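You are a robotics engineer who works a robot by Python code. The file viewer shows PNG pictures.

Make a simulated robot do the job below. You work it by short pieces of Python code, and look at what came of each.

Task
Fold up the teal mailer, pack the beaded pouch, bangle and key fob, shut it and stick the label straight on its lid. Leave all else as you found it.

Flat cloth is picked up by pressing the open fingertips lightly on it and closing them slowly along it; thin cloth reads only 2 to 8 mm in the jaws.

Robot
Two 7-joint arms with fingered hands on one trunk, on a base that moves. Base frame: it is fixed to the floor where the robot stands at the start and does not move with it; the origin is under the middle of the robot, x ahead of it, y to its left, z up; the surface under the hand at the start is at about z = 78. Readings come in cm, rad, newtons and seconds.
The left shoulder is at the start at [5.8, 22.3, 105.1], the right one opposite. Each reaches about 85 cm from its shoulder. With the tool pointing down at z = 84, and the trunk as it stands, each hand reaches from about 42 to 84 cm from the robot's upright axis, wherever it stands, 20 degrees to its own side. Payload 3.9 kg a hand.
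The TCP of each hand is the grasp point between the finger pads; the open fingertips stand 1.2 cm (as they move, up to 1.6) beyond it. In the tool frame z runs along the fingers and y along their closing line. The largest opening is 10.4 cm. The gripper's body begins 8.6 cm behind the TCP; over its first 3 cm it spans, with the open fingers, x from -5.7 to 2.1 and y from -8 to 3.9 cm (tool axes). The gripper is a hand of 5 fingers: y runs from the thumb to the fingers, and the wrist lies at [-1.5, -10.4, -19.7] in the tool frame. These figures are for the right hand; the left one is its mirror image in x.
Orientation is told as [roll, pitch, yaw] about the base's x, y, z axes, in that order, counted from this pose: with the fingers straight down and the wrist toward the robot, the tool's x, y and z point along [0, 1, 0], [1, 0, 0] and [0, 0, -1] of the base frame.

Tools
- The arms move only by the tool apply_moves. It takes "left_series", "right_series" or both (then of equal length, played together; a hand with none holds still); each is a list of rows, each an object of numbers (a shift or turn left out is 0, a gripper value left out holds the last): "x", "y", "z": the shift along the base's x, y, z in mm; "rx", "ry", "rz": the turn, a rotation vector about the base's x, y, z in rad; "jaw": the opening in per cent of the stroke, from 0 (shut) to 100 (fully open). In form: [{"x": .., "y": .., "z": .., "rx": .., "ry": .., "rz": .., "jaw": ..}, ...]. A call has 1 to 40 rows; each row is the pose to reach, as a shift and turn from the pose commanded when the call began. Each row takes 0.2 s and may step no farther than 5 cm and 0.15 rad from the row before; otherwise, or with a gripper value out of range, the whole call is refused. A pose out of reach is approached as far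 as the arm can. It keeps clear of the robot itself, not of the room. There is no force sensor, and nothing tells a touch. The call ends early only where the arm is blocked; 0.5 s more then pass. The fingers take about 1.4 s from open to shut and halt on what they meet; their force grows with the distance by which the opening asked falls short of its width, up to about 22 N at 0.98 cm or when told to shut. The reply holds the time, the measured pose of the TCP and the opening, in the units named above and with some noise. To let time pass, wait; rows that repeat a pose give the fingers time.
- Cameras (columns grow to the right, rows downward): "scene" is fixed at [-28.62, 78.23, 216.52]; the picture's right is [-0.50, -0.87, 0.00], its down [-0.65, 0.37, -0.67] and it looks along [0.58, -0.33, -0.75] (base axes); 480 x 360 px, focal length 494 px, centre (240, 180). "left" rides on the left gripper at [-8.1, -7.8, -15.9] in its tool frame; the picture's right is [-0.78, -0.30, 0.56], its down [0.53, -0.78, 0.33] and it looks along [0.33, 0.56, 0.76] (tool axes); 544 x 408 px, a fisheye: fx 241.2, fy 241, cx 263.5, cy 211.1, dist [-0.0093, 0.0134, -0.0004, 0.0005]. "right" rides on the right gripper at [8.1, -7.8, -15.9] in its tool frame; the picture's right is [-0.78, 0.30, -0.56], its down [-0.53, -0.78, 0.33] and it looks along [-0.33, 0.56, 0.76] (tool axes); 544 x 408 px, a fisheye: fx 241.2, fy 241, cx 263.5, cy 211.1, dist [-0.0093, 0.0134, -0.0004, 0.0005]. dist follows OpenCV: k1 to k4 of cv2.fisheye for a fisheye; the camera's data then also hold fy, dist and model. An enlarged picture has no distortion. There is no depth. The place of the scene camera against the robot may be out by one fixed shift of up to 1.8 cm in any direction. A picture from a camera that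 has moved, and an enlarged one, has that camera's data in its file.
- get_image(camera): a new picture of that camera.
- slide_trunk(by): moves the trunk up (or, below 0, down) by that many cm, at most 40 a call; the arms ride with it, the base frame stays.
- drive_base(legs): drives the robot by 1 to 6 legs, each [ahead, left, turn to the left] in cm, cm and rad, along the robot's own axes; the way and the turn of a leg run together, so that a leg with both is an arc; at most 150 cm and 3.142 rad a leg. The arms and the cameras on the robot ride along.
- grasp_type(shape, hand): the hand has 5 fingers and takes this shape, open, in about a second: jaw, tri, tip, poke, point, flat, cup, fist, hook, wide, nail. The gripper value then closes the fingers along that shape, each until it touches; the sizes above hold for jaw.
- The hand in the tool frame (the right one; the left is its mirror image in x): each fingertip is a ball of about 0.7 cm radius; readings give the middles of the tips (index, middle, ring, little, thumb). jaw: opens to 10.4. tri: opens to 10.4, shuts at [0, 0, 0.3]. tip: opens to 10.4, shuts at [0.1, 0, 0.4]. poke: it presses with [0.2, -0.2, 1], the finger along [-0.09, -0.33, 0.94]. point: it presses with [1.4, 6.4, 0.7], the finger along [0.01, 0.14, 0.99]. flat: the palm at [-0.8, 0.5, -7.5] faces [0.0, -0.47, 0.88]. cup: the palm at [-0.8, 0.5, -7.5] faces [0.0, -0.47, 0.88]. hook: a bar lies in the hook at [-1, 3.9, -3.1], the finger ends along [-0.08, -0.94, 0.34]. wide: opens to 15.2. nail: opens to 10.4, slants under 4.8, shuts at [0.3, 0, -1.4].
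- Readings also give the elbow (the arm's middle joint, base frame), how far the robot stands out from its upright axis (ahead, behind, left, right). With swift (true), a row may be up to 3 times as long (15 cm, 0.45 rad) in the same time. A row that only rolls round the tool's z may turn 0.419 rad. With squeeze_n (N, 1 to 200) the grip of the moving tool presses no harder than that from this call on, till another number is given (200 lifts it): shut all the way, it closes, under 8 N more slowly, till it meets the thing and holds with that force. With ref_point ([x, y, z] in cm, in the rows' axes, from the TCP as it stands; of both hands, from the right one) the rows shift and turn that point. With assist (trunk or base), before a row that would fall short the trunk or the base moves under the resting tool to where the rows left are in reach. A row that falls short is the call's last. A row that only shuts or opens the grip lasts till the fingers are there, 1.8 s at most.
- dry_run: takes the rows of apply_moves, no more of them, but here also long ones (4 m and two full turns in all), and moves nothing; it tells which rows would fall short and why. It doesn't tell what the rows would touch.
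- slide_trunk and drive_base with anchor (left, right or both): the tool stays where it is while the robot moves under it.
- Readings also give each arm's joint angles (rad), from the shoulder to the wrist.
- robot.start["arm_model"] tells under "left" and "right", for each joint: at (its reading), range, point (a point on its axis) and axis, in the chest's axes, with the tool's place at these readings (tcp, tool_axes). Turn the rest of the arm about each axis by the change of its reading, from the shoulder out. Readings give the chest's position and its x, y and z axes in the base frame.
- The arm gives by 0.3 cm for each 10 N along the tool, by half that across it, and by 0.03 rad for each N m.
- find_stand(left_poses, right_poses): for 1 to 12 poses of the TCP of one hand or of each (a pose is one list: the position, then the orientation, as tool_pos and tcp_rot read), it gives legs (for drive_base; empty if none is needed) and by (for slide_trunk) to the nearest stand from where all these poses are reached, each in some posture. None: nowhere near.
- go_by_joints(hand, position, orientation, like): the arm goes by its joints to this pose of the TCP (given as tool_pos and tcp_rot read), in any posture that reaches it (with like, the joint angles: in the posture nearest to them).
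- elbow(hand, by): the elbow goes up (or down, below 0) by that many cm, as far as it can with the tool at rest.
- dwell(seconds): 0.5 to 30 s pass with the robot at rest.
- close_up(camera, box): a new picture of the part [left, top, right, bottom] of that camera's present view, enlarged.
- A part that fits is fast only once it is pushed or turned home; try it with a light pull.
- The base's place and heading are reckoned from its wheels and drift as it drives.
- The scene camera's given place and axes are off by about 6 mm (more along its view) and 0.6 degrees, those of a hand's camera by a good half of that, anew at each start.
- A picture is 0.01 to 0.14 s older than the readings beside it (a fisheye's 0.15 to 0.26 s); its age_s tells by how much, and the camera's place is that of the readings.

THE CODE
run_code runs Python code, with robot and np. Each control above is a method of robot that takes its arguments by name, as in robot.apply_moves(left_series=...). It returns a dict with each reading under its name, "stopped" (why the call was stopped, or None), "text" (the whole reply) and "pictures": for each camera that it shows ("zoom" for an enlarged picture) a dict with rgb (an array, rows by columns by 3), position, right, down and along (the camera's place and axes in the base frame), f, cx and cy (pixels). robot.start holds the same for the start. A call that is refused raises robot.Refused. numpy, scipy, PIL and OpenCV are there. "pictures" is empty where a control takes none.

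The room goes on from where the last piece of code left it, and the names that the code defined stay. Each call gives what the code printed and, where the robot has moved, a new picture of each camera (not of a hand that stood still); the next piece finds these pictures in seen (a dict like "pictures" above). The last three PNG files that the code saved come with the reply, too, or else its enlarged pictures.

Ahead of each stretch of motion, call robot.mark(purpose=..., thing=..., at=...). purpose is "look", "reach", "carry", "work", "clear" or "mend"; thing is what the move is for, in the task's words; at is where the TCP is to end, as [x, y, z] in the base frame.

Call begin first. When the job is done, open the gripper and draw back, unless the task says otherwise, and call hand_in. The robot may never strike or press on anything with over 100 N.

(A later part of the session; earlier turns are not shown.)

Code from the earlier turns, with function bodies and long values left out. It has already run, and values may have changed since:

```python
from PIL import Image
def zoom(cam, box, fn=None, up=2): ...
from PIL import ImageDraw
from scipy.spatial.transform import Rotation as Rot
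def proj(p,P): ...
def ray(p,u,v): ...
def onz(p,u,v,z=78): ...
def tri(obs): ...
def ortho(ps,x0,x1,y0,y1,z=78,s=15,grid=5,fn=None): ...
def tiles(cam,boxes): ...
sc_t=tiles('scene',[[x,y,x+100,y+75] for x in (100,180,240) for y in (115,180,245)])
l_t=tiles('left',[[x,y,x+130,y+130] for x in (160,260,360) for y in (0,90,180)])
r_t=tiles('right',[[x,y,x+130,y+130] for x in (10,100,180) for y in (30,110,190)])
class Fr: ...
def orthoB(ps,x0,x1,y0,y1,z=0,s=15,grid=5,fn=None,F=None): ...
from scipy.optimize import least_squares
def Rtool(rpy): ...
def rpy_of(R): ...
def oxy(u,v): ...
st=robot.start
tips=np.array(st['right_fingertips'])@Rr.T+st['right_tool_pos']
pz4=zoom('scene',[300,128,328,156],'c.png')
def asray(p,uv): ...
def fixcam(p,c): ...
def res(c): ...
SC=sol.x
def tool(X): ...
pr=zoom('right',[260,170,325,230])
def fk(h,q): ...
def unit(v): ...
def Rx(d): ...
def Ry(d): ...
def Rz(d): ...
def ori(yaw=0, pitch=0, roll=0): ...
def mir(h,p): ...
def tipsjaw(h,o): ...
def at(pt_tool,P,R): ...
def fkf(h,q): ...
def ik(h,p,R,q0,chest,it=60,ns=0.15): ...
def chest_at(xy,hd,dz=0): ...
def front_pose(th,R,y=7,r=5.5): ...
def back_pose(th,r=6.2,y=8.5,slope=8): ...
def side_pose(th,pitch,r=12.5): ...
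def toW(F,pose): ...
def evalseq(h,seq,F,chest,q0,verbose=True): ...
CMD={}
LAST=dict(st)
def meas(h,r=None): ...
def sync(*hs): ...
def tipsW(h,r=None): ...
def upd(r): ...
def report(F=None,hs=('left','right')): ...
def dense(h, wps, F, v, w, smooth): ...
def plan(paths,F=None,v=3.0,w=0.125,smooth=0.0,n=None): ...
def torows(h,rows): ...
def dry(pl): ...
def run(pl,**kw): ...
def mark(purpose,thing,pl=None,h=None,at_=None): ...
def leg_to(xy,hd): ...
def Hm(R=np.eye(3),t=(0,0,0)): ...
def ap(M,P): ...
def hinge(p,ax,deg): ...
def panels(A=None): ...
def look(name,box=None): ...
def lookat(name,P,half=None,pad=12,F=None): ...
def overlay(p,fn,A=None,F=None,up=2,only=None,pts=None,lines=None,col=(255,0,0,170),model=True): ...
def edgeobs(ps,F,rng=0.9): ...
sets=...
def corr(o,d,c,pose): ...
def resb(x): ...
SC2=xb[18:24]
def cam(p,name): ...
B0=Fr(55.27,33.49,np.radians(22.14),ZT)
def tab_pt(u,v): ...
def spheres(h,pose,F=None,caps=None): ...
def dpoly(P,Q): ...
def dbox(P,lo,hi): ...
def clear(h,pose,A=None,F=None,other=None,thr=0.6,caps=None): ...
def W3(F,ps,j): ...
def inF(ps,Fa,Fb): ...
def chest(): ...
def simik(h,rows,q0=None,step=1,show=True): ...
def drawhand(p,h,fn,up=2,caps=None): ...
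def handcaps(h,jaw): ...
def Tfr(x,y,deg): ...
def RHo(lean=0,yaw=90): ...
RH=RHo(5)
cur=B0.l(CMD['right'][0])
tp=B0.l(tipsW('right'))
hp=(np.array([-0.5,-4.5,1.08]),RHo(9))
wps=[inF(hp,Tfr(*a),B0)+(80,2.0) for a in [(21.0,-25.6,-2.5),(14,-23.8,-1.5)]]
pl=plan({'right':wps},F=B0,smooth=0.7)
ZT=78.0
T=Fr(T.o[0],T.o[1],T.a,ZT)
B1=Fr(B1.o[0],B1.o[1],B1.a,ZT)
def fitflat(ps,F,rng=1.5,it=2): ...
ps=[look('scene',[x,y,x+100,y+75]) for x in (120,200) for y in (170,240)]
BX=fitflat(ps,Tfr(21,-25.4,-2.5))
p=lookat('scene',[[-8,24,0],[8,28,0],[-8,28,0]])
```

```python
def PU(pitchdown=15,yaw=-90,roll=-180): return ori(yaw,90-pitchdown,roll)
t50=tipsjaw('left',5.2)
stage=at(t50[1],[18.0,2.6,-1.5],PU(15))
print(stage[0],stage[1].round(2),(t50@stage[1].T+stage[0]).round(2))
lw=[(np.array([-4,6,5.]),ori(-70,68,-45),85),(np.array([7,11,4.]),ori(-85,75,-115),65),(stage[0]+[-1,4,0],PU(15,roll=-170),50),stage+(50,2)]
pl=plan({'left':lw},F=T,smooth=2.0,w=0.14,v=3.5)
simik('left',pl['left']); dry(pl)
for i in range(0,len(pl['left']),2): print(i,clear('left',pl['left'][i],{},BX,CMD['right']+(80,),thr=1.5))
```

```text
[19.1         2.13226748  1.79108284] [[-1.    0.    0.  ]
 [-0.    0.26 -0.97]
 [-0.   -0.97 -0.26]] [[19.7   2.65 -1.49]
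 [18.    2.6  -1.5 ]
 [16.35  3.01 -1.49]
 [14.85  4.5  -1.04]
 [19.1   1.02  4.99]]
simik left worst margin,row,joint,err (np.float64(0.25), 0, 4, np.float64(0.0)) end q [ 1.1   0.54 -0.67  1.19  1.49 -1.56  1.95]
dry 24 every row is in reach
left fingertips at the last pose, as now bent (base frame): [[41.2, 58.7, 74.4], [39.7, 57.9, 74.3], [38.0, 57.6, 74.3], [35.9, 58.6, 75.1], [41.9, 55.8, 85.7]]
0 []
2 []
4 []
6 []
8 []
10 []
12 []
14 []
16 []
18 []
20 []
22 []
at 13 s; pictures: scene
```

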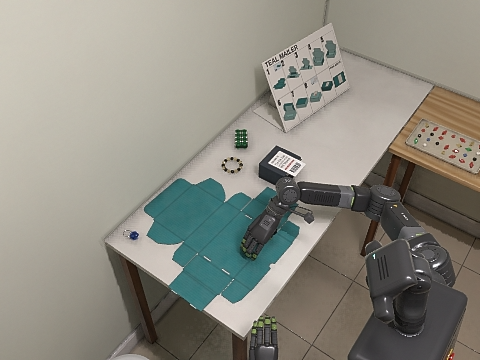

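```python
sync('left')
pl=plan({'left':lw},F=T,smooth=2.0,w=0.14,v=3.5)
mark('reach','teal mailer',pl); r=run(pl); report(T)
tp=T.l(tipsW('left')); TE=[BX.l(T.w([[58,0,0],[0,0,0],[0,-60,0]]))]
p=lookat('scene',tp,F=T,pad=14); overlay(p,'a.png',pts=BX.l(tipsW('left')),lines=TE)
p=lookat('left',tp,F=T,pad=40); overlay(p,'b.png',pts=BX.l(tipsW('left')),lines=TE)
```

```text
t 18.9 stopped None
left tcp [19.3   2.23  1.89] err [0.2 0.1 0.1] [ 0.006 -0.     0.   ] open 5.19 jaw q [ 1.07  0.5  -0.57  1.21  1.4  -1.62  1.97] elbow [-11.  25.  10.]
   tips [[19.87, 2.75, -1.37], [18.26, 2.75, -1.42], [16.64, 3.12, -1.32], [15.04, 4.33, -1.26], [19.36, 1.11, 4.96]]
right tcp [ 13.48 -28.5    1.42] err [ 0.09 -0.21  0.49] [ 0.011 -0.003 -0.001] open 8.23 jaw q [ 1.23  0.79 -1.    1.58  1.65 -1.24 -0.98] elbow [-14. -56.  16.]
   tips [[13.12, -23.53, 1.03], [14.78, -23.68, 1.3], [16.39, -23.75, 1.8], [17.57, -23.57, 3.65], [13.4, -33.34, 1.09]]
at 19 s; pictures: scene, left, a.png, b.png
```

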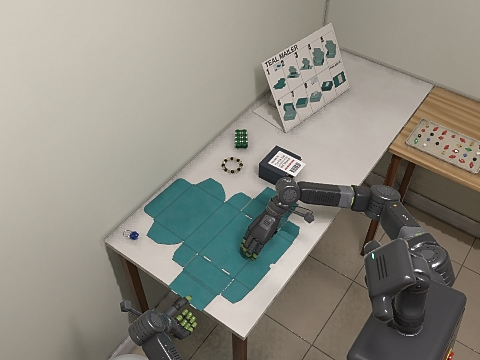

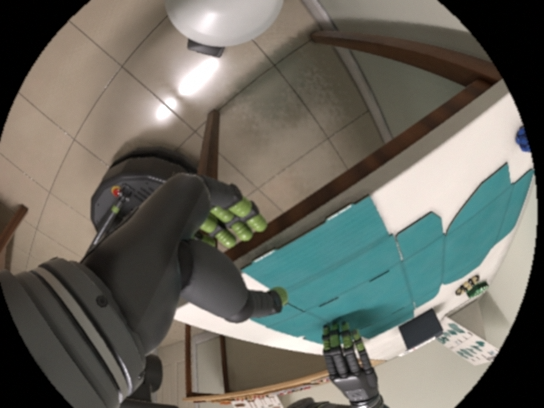

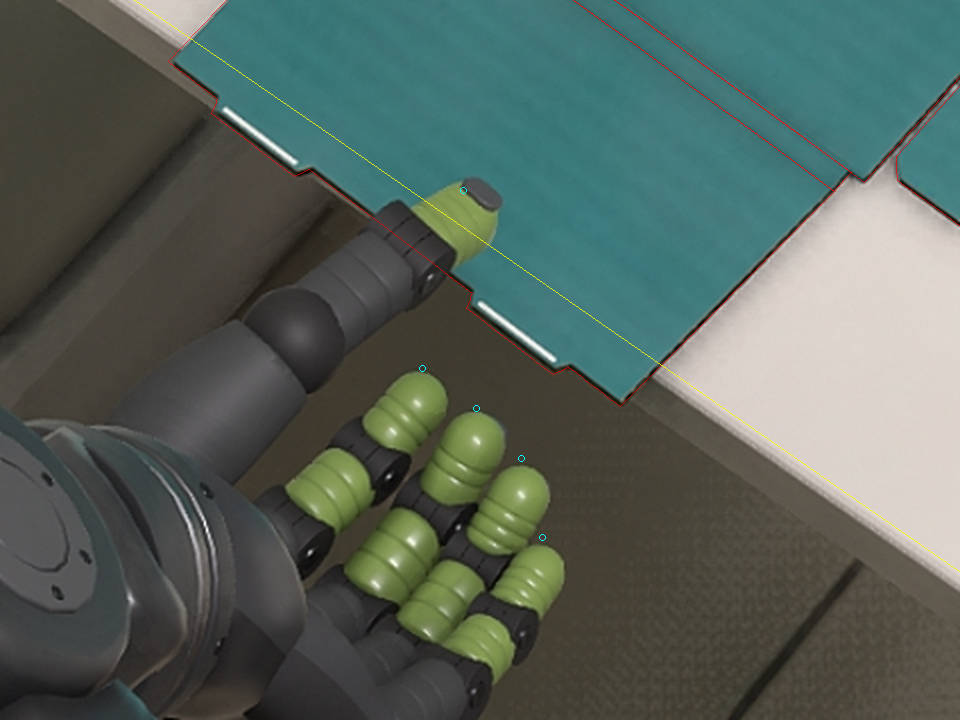

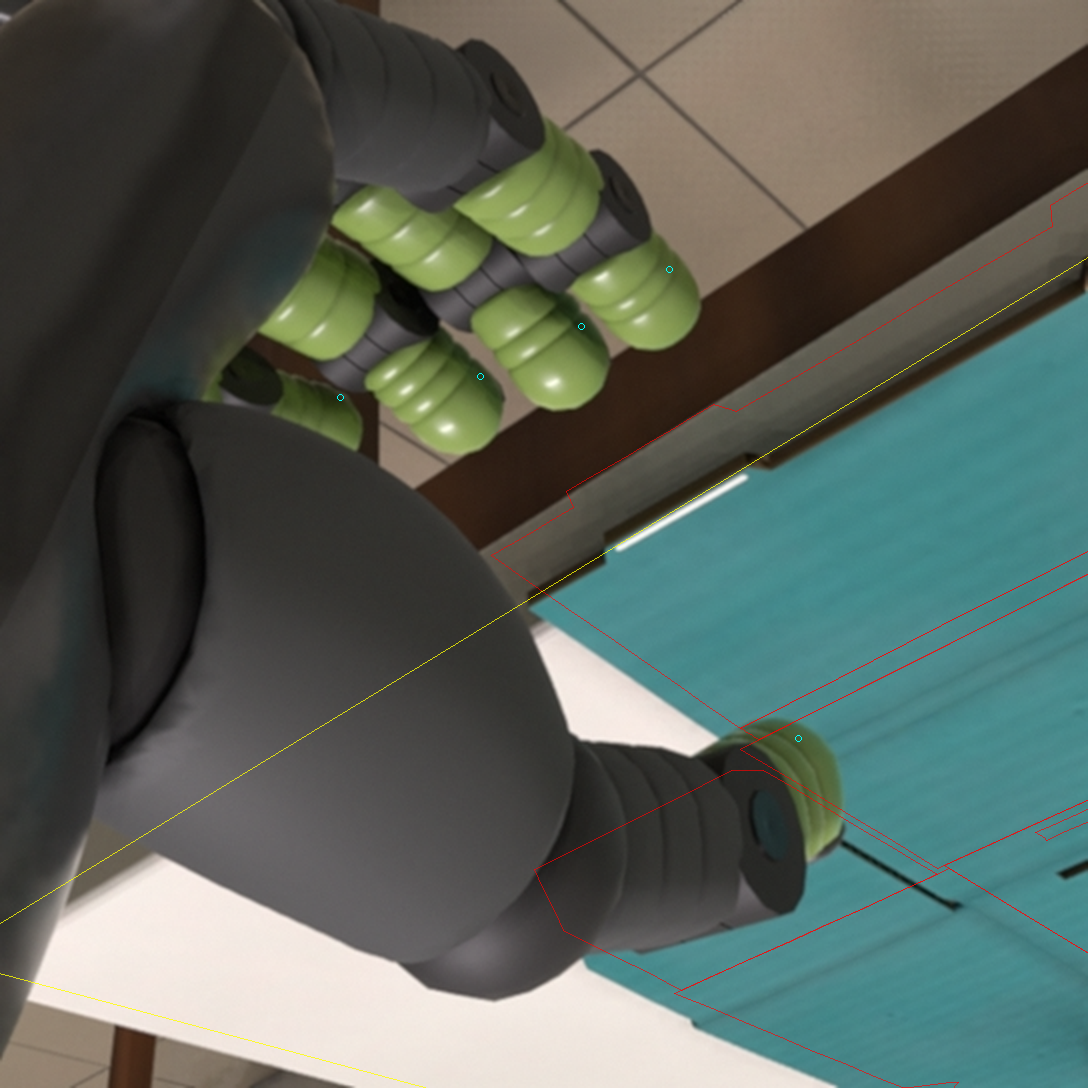

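```python
def raw(name,box): return zoom(name,[int(b) for b in box])
def rawat(name,W,pad):
    p=robot.get_image(camera=name)['pictures'][name]; uv=proj(p,W); h,w=p['rgb'].shape[:2]; lo=uv.min(0)-pad; hi=uv.max(0)+pad
    return raw(name,[max(0,lo[0]),max(0,lo[1]),min(w,hi[0]),min(h,hi[1])])
def showpts(p,W,fn,up=2):
    im=Image.fromarray(p['rgb']); im=im.resize((im.width*up,im.height*up),Image.LANCZOS); d=ImageDraw.Draw(im,'RGBA')
    for X in W:
        u,v=proj(p,X)*up; rr=0.75*p['f']*up/np.linalg.norm(X-p['position']); d.ellipse([u-rr,v-rr,u+rr,v+rr],outline=(255,0,0,255)); d.ellipse([u-2,v-2,u+2,v+2],fill=(255,0,0,255))
    im.save(fn); print(fn,(proj(p,W)*up).round(0).tolist())
tL=tipsW('left'); tR=tipsW('right')
pLL=rawat('left',tL,14); showpts(pLL,tL,'a.png')
pRR=rawat('right',tR,14); showpts(pRR,tR,'b.png')
pLR=rawat('left',tR[:4],10); showpts(pLR,tR,'c.png')
print(LAST['robot x, y, heading'],LAST['chest position'])
for h in ('left','right'):
    ch=chest(); p,R,P,A=fkf(h,np.array(LAST[h+'_joint angles'])); print(h,'fk-meas',T.R.T@(ch[1]@p+ch[0]-meas(h)[0]))
```

```text
a.png [[730.0, 148.0], [589.0, 238.0], [428.0, 318.0], [204.0, 350.0], [935.0, 900.0]]
b.png [[457.0, 110.0], [558.0, 189.0], [668.0, 254.0], [846.0, 261.0], [214.0, 942.0]]
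c.png [[247.0, 498.0], [427.0, 467.0], [617.0, 463.0], [835.0, 642.0], [679.0, 694.0]]
[-7.66, 20.19, 0.431] [-5.79, 20.96, 105.76]
left fk-meas [-0.24210777 -0.25605179  0.16388147]
right fk-meas [-0.22627407 -0.15897933  0.08835776]
at 19 s; pictures: a.png, b.png, c.png
```

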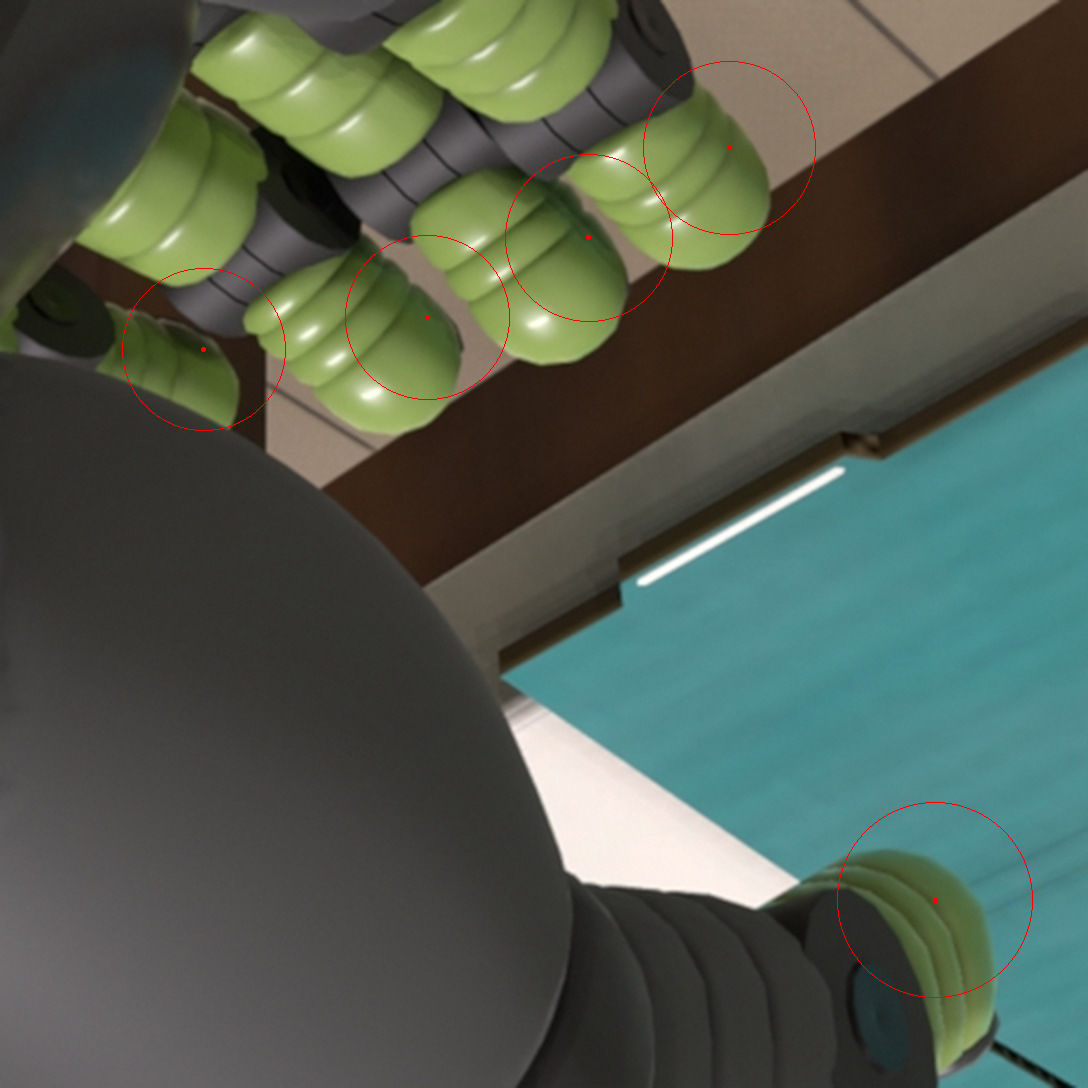

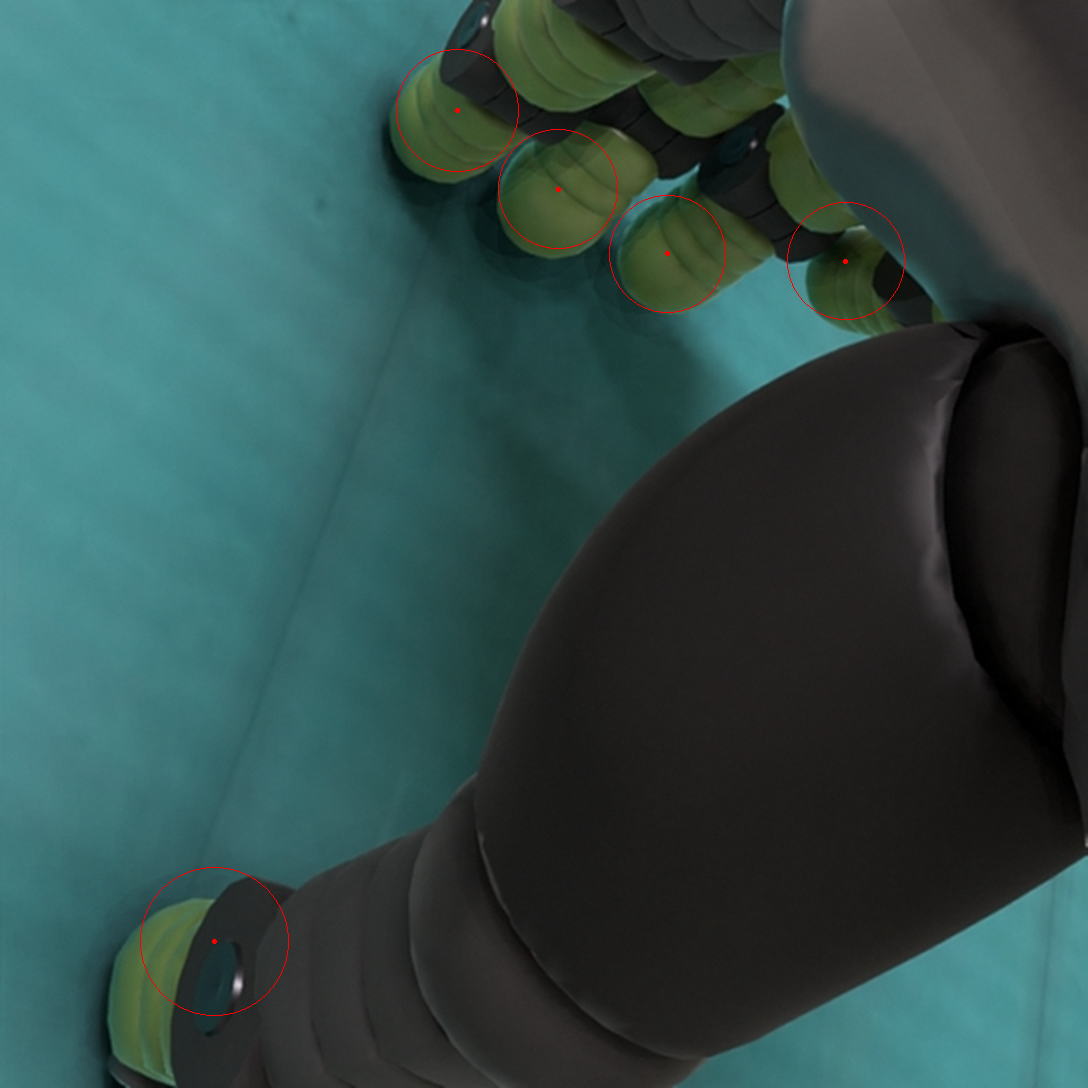

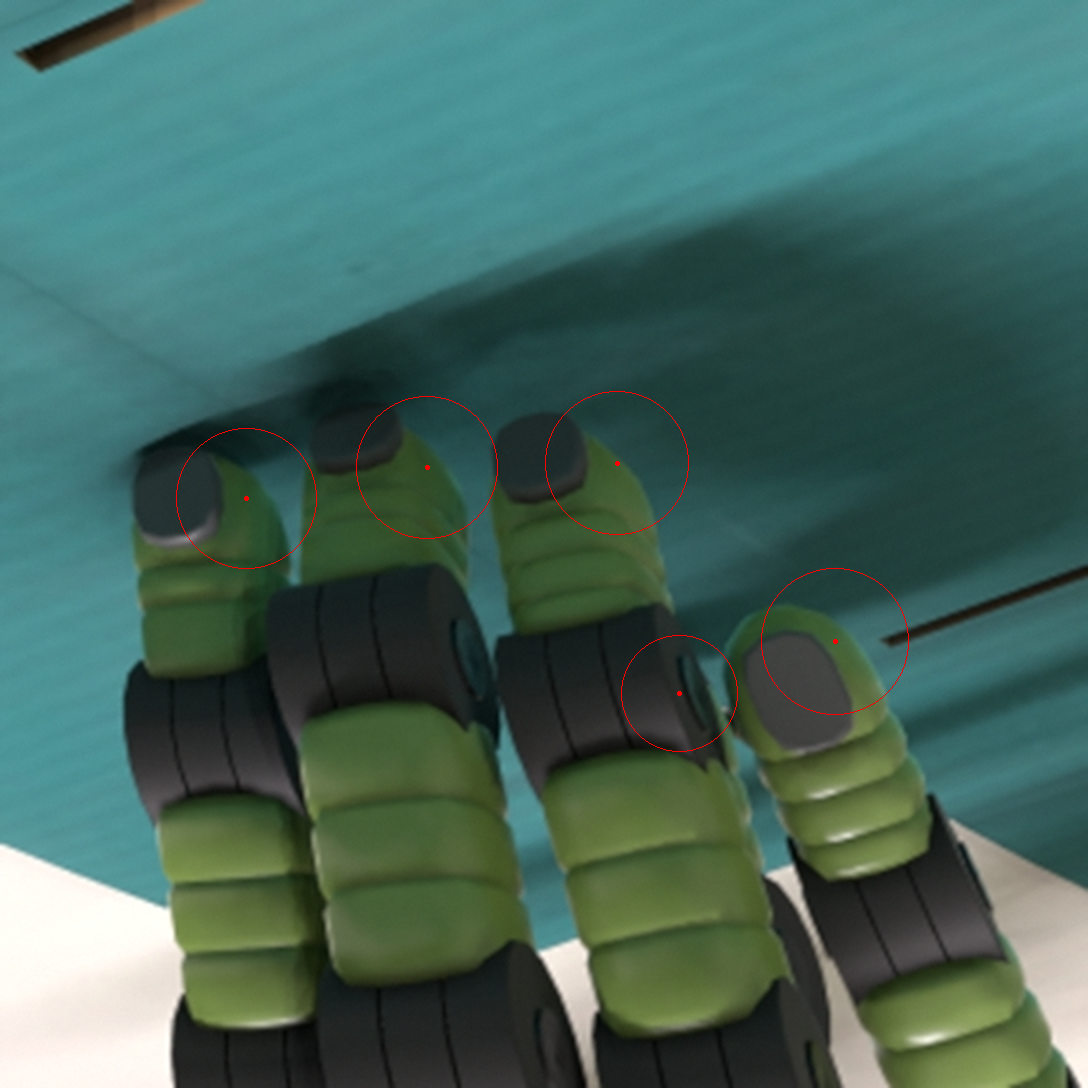

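```python
def rawfix(p):
    return p
l_t3=tiles('left',[[230,190,350,310],[330,170,450,290],[420,150,540,270],[260,270,380,390]])
r_t3=tiles('right',[[90,150,220,280],[90,270,220,400],[170,70,300,200],[250,70,370,190],[170,300,300,408]])
sc_t3=[raw('scene',[x,y,x+100,y+75]) for x in (120,200) for y in (170,240)]
pSL=rawat('scene',tL,10); pSR=rawat('scene',tR[:4],10)
showpts(cam(pSL,'scene'),tL,'a.png'); showpts(cam(pSR,'scene'),tR,'b.png')
def eo(ps,psraw,F,rng):
    # edge rays in raw camera terms
    out=[]
    for p,d,xy,n,t in edgeobs(ps,F,rng):
        k=[i for i,q in enumerate(ps) if q is p][0]; uv=proj(p,p['position']+d*10); out.append((psraw[k],ray(psraw[k],*uv),xy,n,t))
    return out
sets2=[('left',meas('left',st),0,0,edgeobs(l_t,Fr(55.7,33.7,np.radians(22.2),77.9))),('right',meas('right',st),0,0,edgeobs(r_t,Fr(55.7,33.7,np.radians(22.2),77.9))),
 ('right',sets[2][1],1,0,sets[2][3]),('left',sets[3][1],1,0,sets[3][3]),
 ('scene',None,0,0,eo([fixcam(fixcam(p,SC),SC2) for p in sc_t],sc_t,Fr(55.55,33.58,np.radians(22.1),77.85),0.9)),
 ('left',meas('left'),1,1,edgeobs(l_t3,BX,2.2)),('right',meas('right'),1,1,edgeobs(r_t3,BX,1.2)),
 ('scene',None,0,1,eo([cam(p,'scene') for p in sc_t3],sc_t3,BX,0.9))]
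print([len(s[4]) for s in sets2])
```

```text
a.png [[491.0, 331.0], [555.0, 377.0], [606.0, 434.0], [630.0, 525.0], [540.0, 126.0]]
b.png [[737.0, 460.0], [647.0, 383.0], [557.0, 304.0], [482.0, 197.0], [1110.0, -18.0]]
[93, 61, 62, 40, 85, 73, 36, 96]
at 19 s; pictures: a.png, b.png
```

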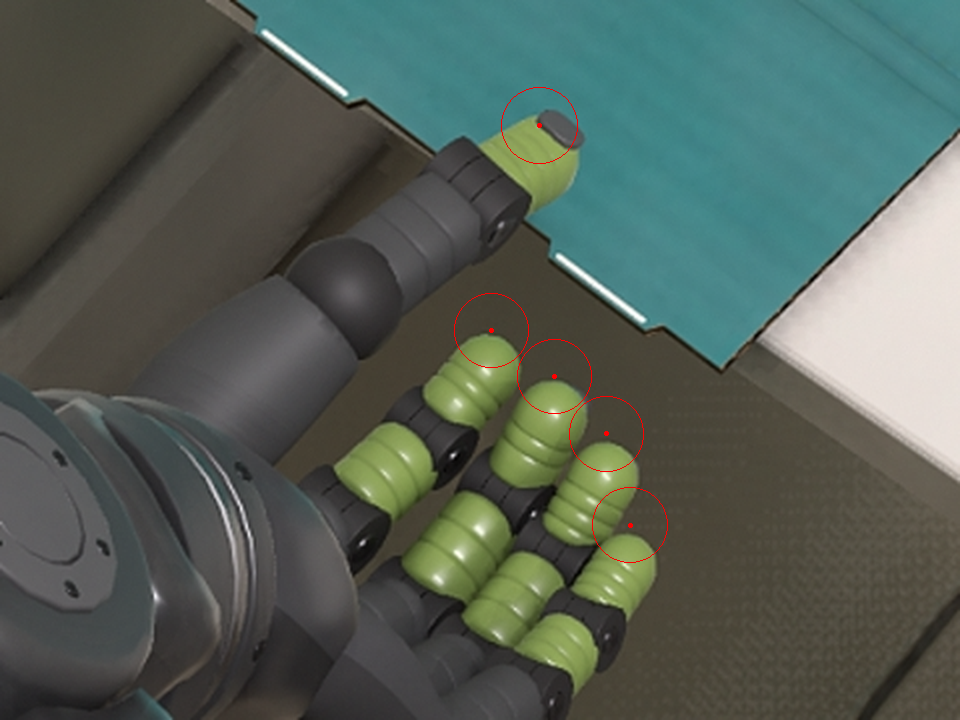

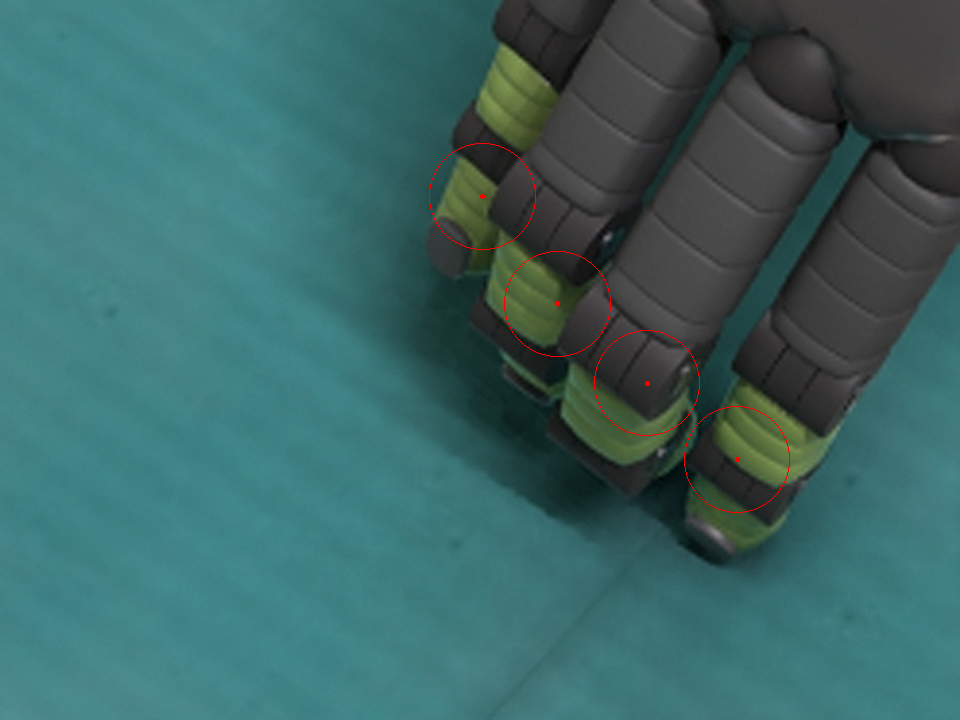

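```python
tR0=tips; PL=meas('left'); PR=meas('right')
# (picture, camera name, view index, hand-view index of the point, world point, pixel)
pobs=[]
def addp(p,nm,vi,hv,W,px):
    for X,uv in zip(W,px): pobs.append((p,nm,vi,hv,X,ray(p,uv[0]/2,uv[1]/2)))
addp(pSL,'scene',7,5,tL[:4],[(488,366),(554,413),(606,475),(629,562)])
addp(pSR,'scene',7,6,tR[[0,3,2]],[(735,503),(468,236),(543,350)])
addp(pLL,'left',5,5,tL[:3],[(695,196),(549,285),(383,355)])
addp(pRR,'right',6,6,tR[:3],[(451,122),(554,200),(675,258)])
addp(pLR,'left',5,6,tR[:4],[(197,512),(372,478),(556,482),(788,667)])
addp(pz4,'scene',4,1,tR0[:2],[(342,483),(458,443)])
addp(pr,'right',1,1,tR0[:3],[(207,503),(425,672),(685,790)])
def unp(x): return dict(b0=x[0:3],b1=x[3:6],z=x[6],s=x[7:9],L=x[9:15],R=x[15:21],S=x[21:27],D=x[27:30],V=x[30:].reshape(8,6))
def toTrue(u,vi,X,d=None):
    nm,pose,moved=sets2[vi][:3]; v=u['V'][vi]; Rv=Rot.from_rotvec(v[3:]).as_matrix()
    X=(X-pose[0])@Rv.T+pose[0]+v[:3]; d=None if d is None else d@Rv.T
    if moved:
        Rd=Rz(np.degrees(u['D'][2])); X=(X-[-8,20,0])@Rd.T+[-8+u['D'][0],20+u['D'][1],0]; d=None if d is None else d@Rd.T
    return X,d
def camray(u,vi,o,d):
    nm,pose=sets2[vi][:2]
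    if nm=='scene': return o+u['S'][:3],d@Rot.from_rotvec(u['S'][3:]).as_matrix().T
    c=u['L'] if nm=='left' else u['R']; R=pose[1]
    return toTrue(u,vi,o+R@c[:3],d@Rot.from_rotvec(R@c[3:]).as_matrix().T)
EA=[(np.array([e[0]['position'] for e in s[4]]),np.array([e[1] for e in s[4]]),np.array([e[2] for e in s[4]]),np.array([e[4] for e in s[4]])) for s in sets2]
def resb2(x,verbose=False):
    u=unp(x); r=[]
    for vi,s in enumerate(sets2):
        F0=(B0,BXo)[s[3]]; b=u['b1'] if s[3] else u['b0']; F=Fr(F0.o[0]+b[0],F0.o[1]+b[1],F0.a+b[2],78+u['z'])
        o,d,xy,t=EA[vi]; o,d=camray(u,vi,o,d); ol=F.l(o); dl=d@F.R; X=np.c_[xy*(1+u['s']),np.full(len(xy),0.1)]
        N=np.cross(np.c_[t,np.zeros(len(t))],X-ol); N/=np.linalg.norm(N,axis=1)[:,None]
        e=np.linalg.norm(X-ol,axis=1)*(N*dl).sum(1); r+=list(e/0.25)
        if verbose: print(vi,s[0],np.sqrt(np.mean(e**2)).round(3),np.median(np.abs(e)).round(3))
    for p,nm,vi,hv,X,d in pobs:
        o,d=camray(u,vi,np.array(p['position']),d); X,_=toTrue(u,hv,X); e=np.cross(X-o,d); r+=list(e/0.1)
        if verbose: print(nm,vi,hv,np.linalg.norm(e).round(2))
    r+=[(toTrue(u,6,tR[0])[0][2]-(78+u['z']+0.18+0.75))/0.12,u['z']/0.3]+list(u['s']/0.01)
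    for k in 'LR': r+=list(u[k][:3]/0.25)+list(u[k][3:]/0.005)
    r+=list(u['S'][:3]/1.0)+list(u['S'][3:]/0.008)+list(u['D']/[0.4,0.4,0.005])+list((u['V']/[.06,.06,.06,.002,.002,.002]).ravel())
    return np.array(r)
BXo=BX
sb2=least_squares(resb2,np.zeros(78),loss='soft_l1',f_scale=2); U=unp(sb2.x); resb2(sb2.x,True)
np.set_printoptions(suppress=True,precision=3,linewidth=160)
for k,v in U.items(): print(k,np.round(v,4))
```

```text
0 left 0.044 0.022
1 right 0.035 0.023
2 right 0.043 0.022
3 left 0.107 0.081
4 scene 0.042 0.028
5 left 0.069 0.052
6 right 0.057 0.025
7 scene 0.033 0.022
scene 7 5 0.01
scene 7 5 0.04
scene 7 5 0.1
scene 7 5 0.01
scene 7 6 0.05
scene 7 6 0.09
scene 7 6 0.12
left 5 5 0.07
left 5 5 0.04
left 5 5 0.1
right 6 6 0.18
right 6 6 0.16
right 6 6 0.05
left 5 6 0.08
left 5 6 0.11
left 5 6 0.09
left 5 6 0.06
scene 4 1 0.08
scene 4 1 0.17
right 1 1 0.17
right 1 1 0.17
right 1 1 0.17
b0 [ 0.396 -0.288 -0.002]
b1 [ 0.468 -0.317 -0.003]
z 0.1242
s [-0.    -0.002]
L [-0.612 -0.008 -0.172 -0.001  0.001  0.002]
R [-0.142  0.208  0.29  -0.     0.001  0.001]
S [ 0.665 -0.361 -0.79   0.006 -0.001  0.008]
D [ 0.077 -0.006 -0.   ]
V [[-0.013  0.042  0.03   0.001 -0.     0.   ]
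 [ 0.009 -0.041  0.039 -0.    -0.    -0.   ]
 [ 0.026 -0.001 -0.011 -0.     0.    -0.   ]
 [ 0.021 -0.038  0.019 -0.001  0.001 -0.001]
 [ 0.    -0.    -0.    -0.     0.    -0.   ]
 [-0.023 -0.032 -0.032  0.     0.001  0.   ]
 [-0.023  0.083 -0.05  -0.     0.     0.   ]
 [ 0.     0.     0.     0.     0.     0.   ]]
at 19 s; pictures: none, as the robot has not moved
```

```python
HC={'left':U['L'].copy(),'right':U['R'].copy()}; SCAL=U['S'].copy(); DRIFT=Hm(np.eye(3),(-U['D'][0],-U['D'][1],0))
def cam(p,name):
    if name=='scene':
        q=fixcam(p,SCAL); q['position']=ap(DRIFT,q['position'])
        for k in ('right','down','along'): q[k]=DRIFT[:3,:3]@q[k]
        return q
    R=meas(name)[1]; return fixcam(p,np.r_[R@HC[name][:3],R@HC[name][3:]])
ZT=78.12
BX=Fr(BXo.o[0]+U['b1'][0]-U['D'][0],BXo.o[1]+U['b1'][1]-U['D'][1],BXo.a+U['b1'][2],ZT)
T=Fr(T.o[0],T.o[1],T.a,ZT)
ps=[look('scene',[x,y,x+100,y+75]) for x in (100,170) for y in (220,280)]
orthoB(ps,-5,62,-25,6,z=0,s=18,grid=5,fn='a.png',F=T)
ps=tiles('left',[[150,230,280,360],[230,170,380,300],[350,90,500,240]]); ps=[cam(p,'left') for p in ps]
orthoB(ps,-5,62,-25,6,z=0,s=18,grid=5,fn='b.png',F=T)
ps=[cam(p,'right') for p in tiles('right',[[180,20,330,170],[60,100,200,250]])]
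orthoB(ps,-5,35,-30,6,z=0,s=18,grid=5,fn='c.png',F=T)
print(T.l(BX.o),np.degrees(BX.a-T.a))
```

```text
[ 21.206 -25.798   0.   ] -2.498467699291603
at 19 s; pictures: a.png, b.png, c.png
```

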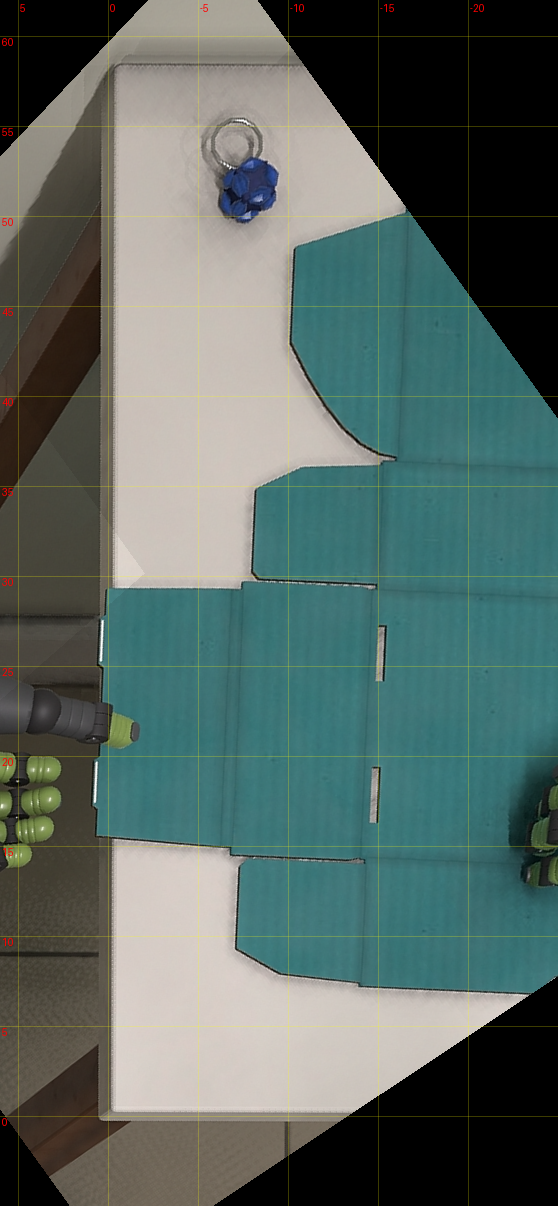

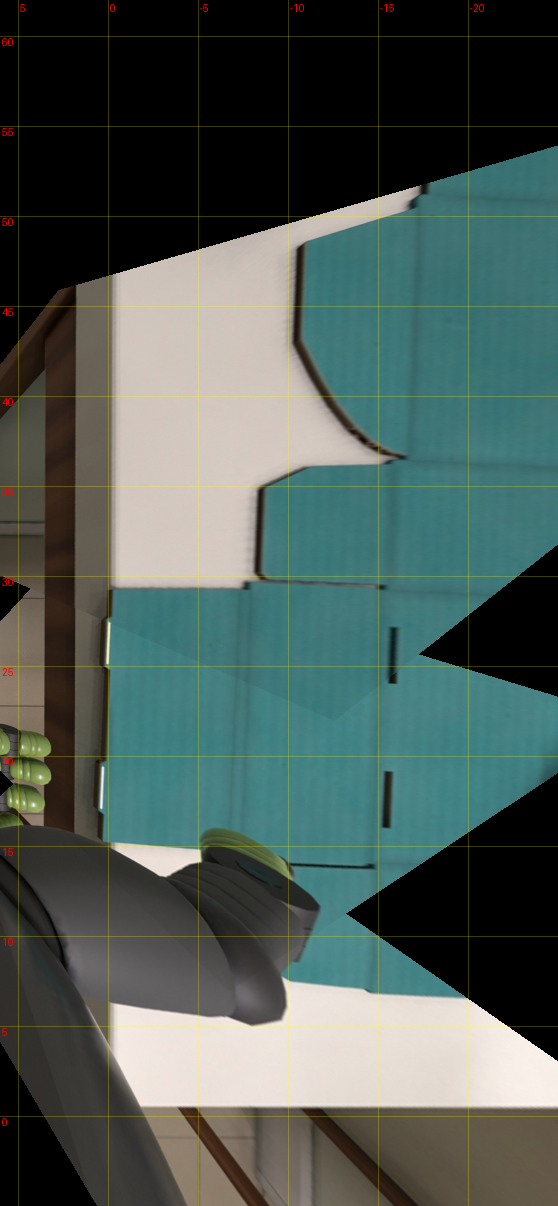

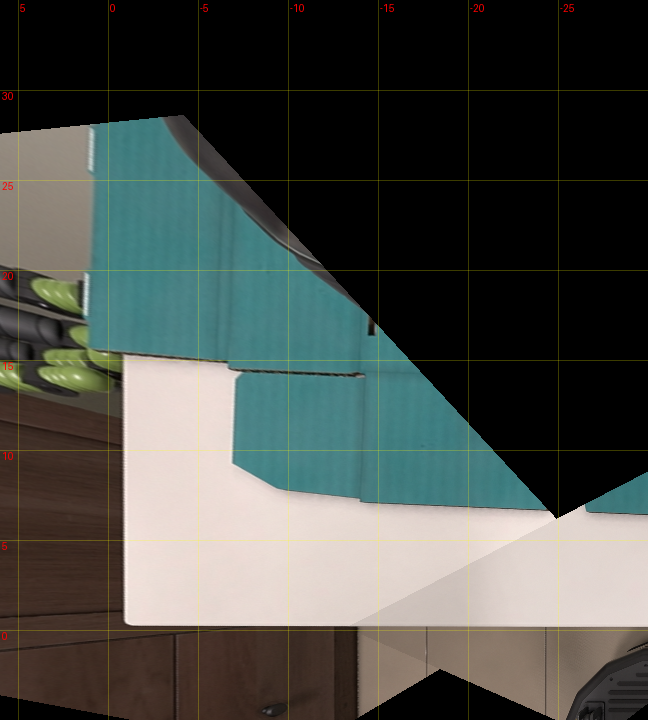

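```python
c=T.w([0.2,-0.35,0]); T=Fr(c[0],c[1],T.a,ZT); c=T.w([10.8,-14,0]); B1=Fr(c[0],c[1],T.a,ZT)
sync('left'); tm=np.array(LAST['left_fingertips'][1]); Rp=PU(15)
lw=[at(tm,[18.1,y,z],Rp)+(50,v) for y,z,v in [(1.0,-1.35,1.2),(0.95,-0.3,0.7),(0.65,0.55,0.7),(-0.2,1.25,0.8),(-1.3,1.45,0.9)]]
endp=lw[-1][0].copy(); endp[2]=3.6
lw+=[(endp+[0,0,0.3],Rp,25,0.5),(endp,Rp,0,0.3)]
pl=plan({'left':lw},F=T,smooth=0.3)
pl['left']+= [pl['left'][-1]]*2
for i,x in enumerate(pl['left']): print(i,T.l(x[0]).round(2),round(x[2]),clear('left',x,None,thr=0.3))
mark('reach','teal mailer',pl); r=run(pl); report(T)
p=lookat('scene',[[14,-15,0],[30,-15,0],[14,8,0],[30,8,0],[20,0,8]],F=T); overlay(p,'a.png',dict(oL=16))
p=lookat('right',[[14,-15,0],[30,-15,0],[14,8,0],[30,8,0],[20,0,8]],F=T); overlay(p,'b.png',dict(oL=16))
```

```text
0 [19.11  1.94  1.83] 50 []
1 [19.13  0.79  1.94] 50 []
2 [19.14  0.47  2.47] 50 ['table:f1d 0.1']
3 [19.14  0.4   3.14] 50 ['table:f1d 0.1']
4 [19.14  0.16  3.78] 50 ['table:f1d -0.0']
5 [19.14 -0.38  4.3 ] 50 ['table:f1d 0.2']
6 [19.14 -1.1   4.63] 50 []
7 [19.14 -1.79  4.67] 48 []
8 [19.14 -1.8   4.21] 34 ['table:f1m 0.2']
9 [19.14 -1.8   3.84] 20 ['table:f1m 0.1']
10 [19.14 -1.8   3.68] 7 []
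11 [19.14 -1.8   3.6 ] 0 []
12 [19.14 -1.8   3.6 ] 0 []
13 [19.14 -1.8   3.6 ] 0 []
t 22.4 stopped None
left tcp [19.13 -1.34  3.5 ] err [-0.01  0.46 -0.1 ] [0.005 0.007 0.004] open 1.35 jaw q [ 1.1   0.43 -0.58  1.25  1.37 -1.63  2.07] elbow [-10.  24.  10.]
   tips [[19.68, -1.3, 2.14], [18.06, -1.32, 2.06], [16.44, -0.76, 1.8], [14.83, 0.12, 2.68], [19.33, -1.22, 3.51]]
right tcp [ 13.15 -28.12   1.26] err [-0.04 -0.19  0.45] [ 0.011 -0.003 -0.001] open 8.23 jaw q [ 1.23  0.79 -1.    1.58  1.65 -1.24 -0.98] elbow [-14. -56.  16.]
   tips [[12.78, -23.27, 0.76], [14.45, -23.3, 1.14], [16.06, -23.37, 1.64], [17.24, -23.19, 3.49], [13.07, -32.97, 0.93]]
at 22 s; pictures: scene, left, a.png, b.png
```

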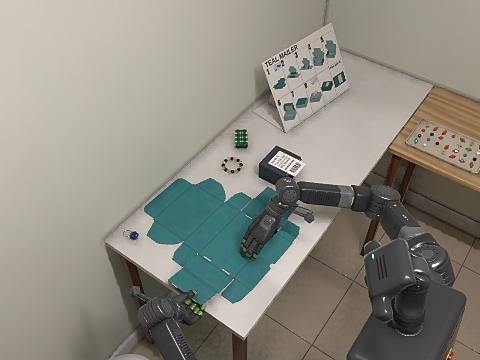

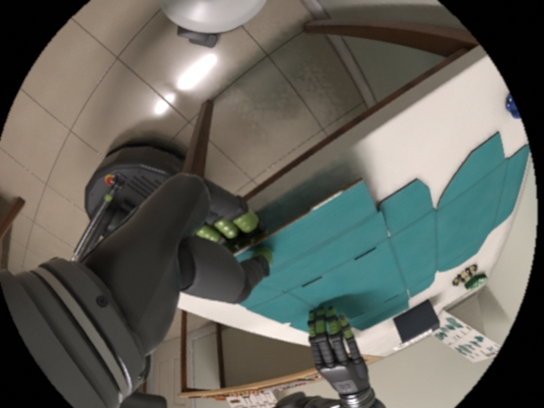

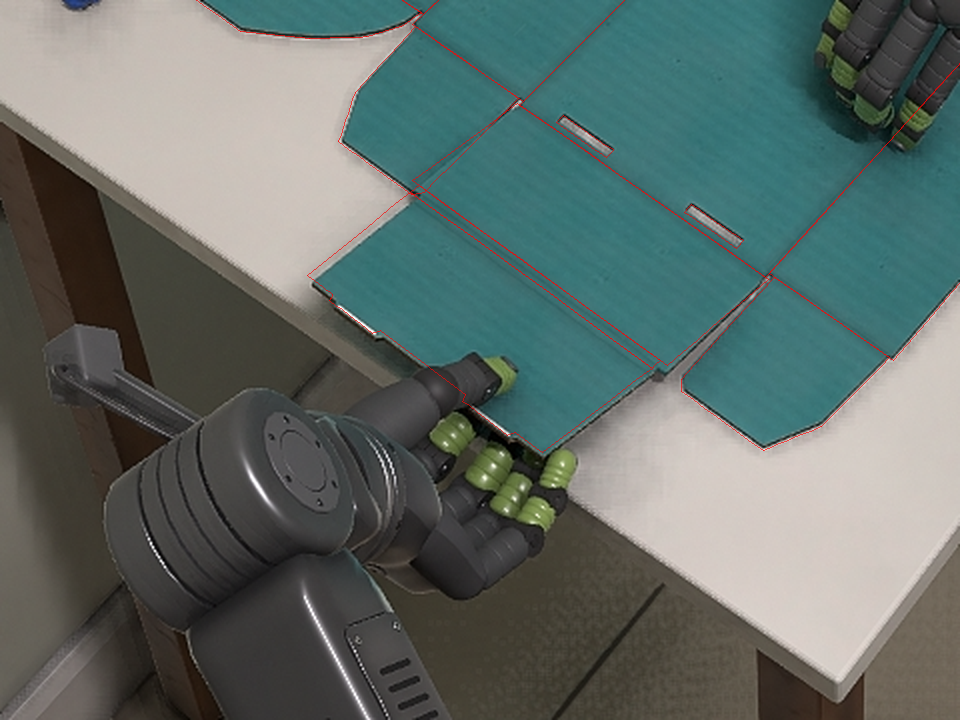

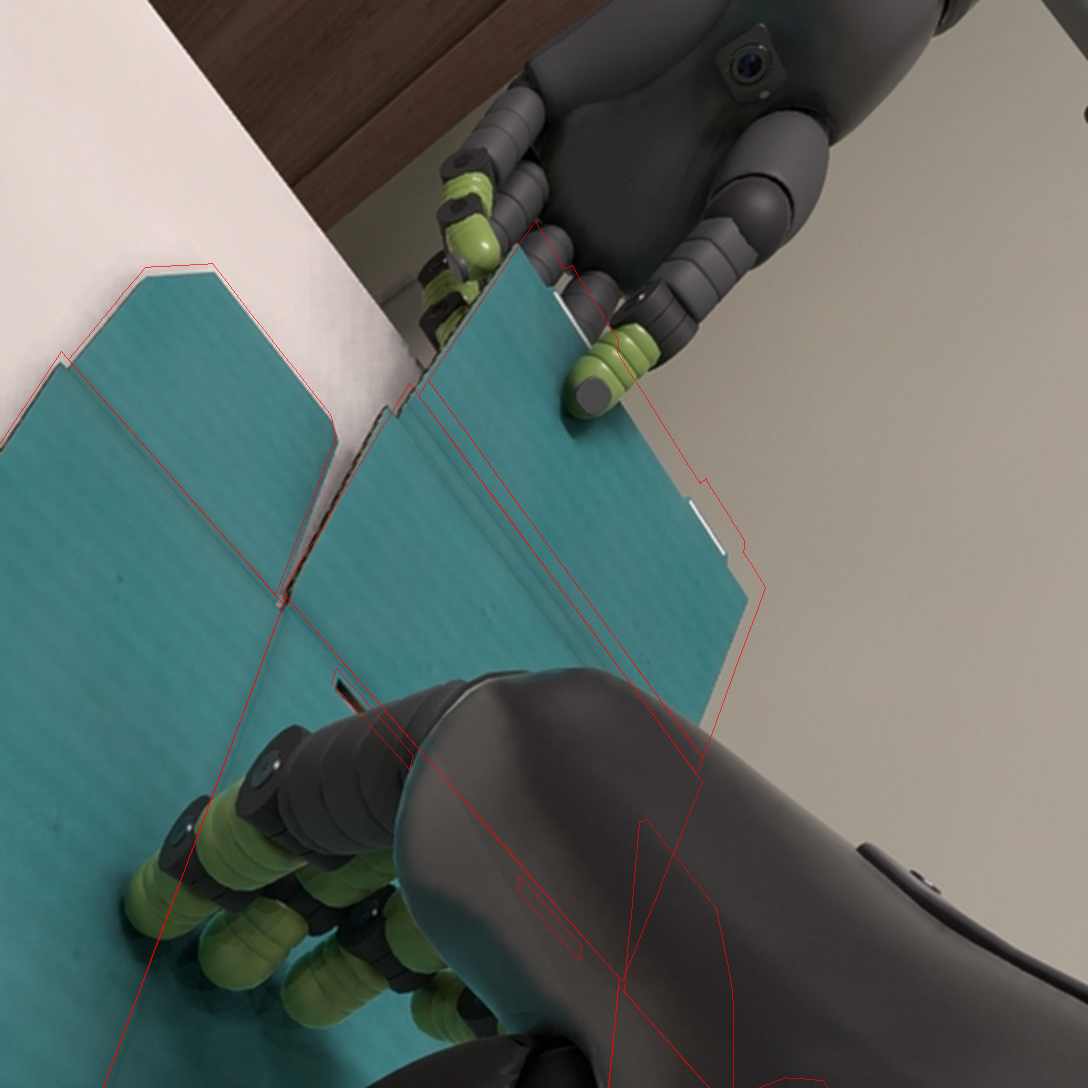

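```python
print(LAST['left_fingertips'])
def Tfr(x,y,deg): c=T.w([x,y,0]); return Fr(c[0],c[1],T.a+np.radians(deg),T.o[2])
gl=(BX.l(meas('left')[0])+[0,0,0.6],BX.R.T@CMD['left'][1])
rc=T.l(CMD['right'][0]); Rc=T.R.T@CMD['right'][1]
hold_up=(np.array([-1.0,-4.5,3.6]),RHo(20))
F1=Tfr(13.3,-22.8,-1.8)
pl1=plan({'right':[(rc+[0,0,2.6],Rc,80,1.2)],'left':[inF(gl,BX,T)+(0,)]},F=T,n=3)
sv=dict(CMD); CMD['left']=pl1['left'][-1][:2]; CMD['right']=pl1['right'][-1][:2]
pl2=plan({'left':[inF(gl,F1,T)+(0,1.5)],'right':[inF(hold_up,F1,T)+(80,)]},F=T)
CMD.update(sv)
pl={h:pl1[h]+pl2[h] for h in pl1}; dry(pl)
mark('work','teal mailer',pl,'left'); r=run(pl); report(T)
ps=[look('scene',[x,y,x+100,y+75]) for x in (120,200) for y in (170,240)]
Fn=fitflat(ps,F1)
p=look('scene',[110,170,310,350]); overlay(p,'a.png',dict(oL=16),F=F1)
```

```text
[[-0.56, 1.32, 0.32], [1.06, 1.4, 0.35], [2.68, 1.81, -0.12], [4.29, 1.21, -1.2], [-0.2, 0.02, -0.12]]
dry 10 every row is in reach
left fingertips at the last pose, as now bent (base frame): [[35.2, 53.6, 80.9], [33.6, 52.8, 80.8], [32.0, 52.6, 80.5], [30.1, 52.7, 81.4], [34.7, 53.5, 82.3]]
right fingertips at the last pose, as now bent (base frame): [[45.2, 31.8, 81.4], [46.7, 32.5, 82.0], [48.0, 33.1, 82.8], [48.8, 33.6, 84.9], [49.5, 23.1, 81.7]]
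t 25.8 stopped None
left tcp [11.12  1.28  4.17] err [-0.02 -0.    0.07] [ 0.001  0.009 -0.003] open 0.9 jaw q [ 0.9   0.63 -0.51  1.65  1.47 -1.63  2.23] elbow [-16.  30.   8.]
   tips [[11.64, 1.17, 2.92], [10.07, 1.17, 2.89], [8.44, 1.64, 3.12], [6.8, 2.66, 3.45], [11.22, 1.44, 4.08]]
right tcp [ 12.15 -27.39   3.83] err [-0.01 -0.12  0.23] [0.005 0.002 0.006] open 8.31 jaw q [ 1.22  0.89 -1.    1.82  1.52 -1.1  -0.89] elbow [-16. -58.  17.]
   tips [[11.84, -22.44, 3.31], [13.46, -22.57, 3.9], [14.95, -22.63, 4.69], [15.77, -22.44, 6.73], [12.13, -32.24, 3.55]]
n 52 res 0.07331346737676547 in T [ 13.86 -22.6    0.  ] -1.93
at 26 s; pictures: scene, right, left, a.png
```

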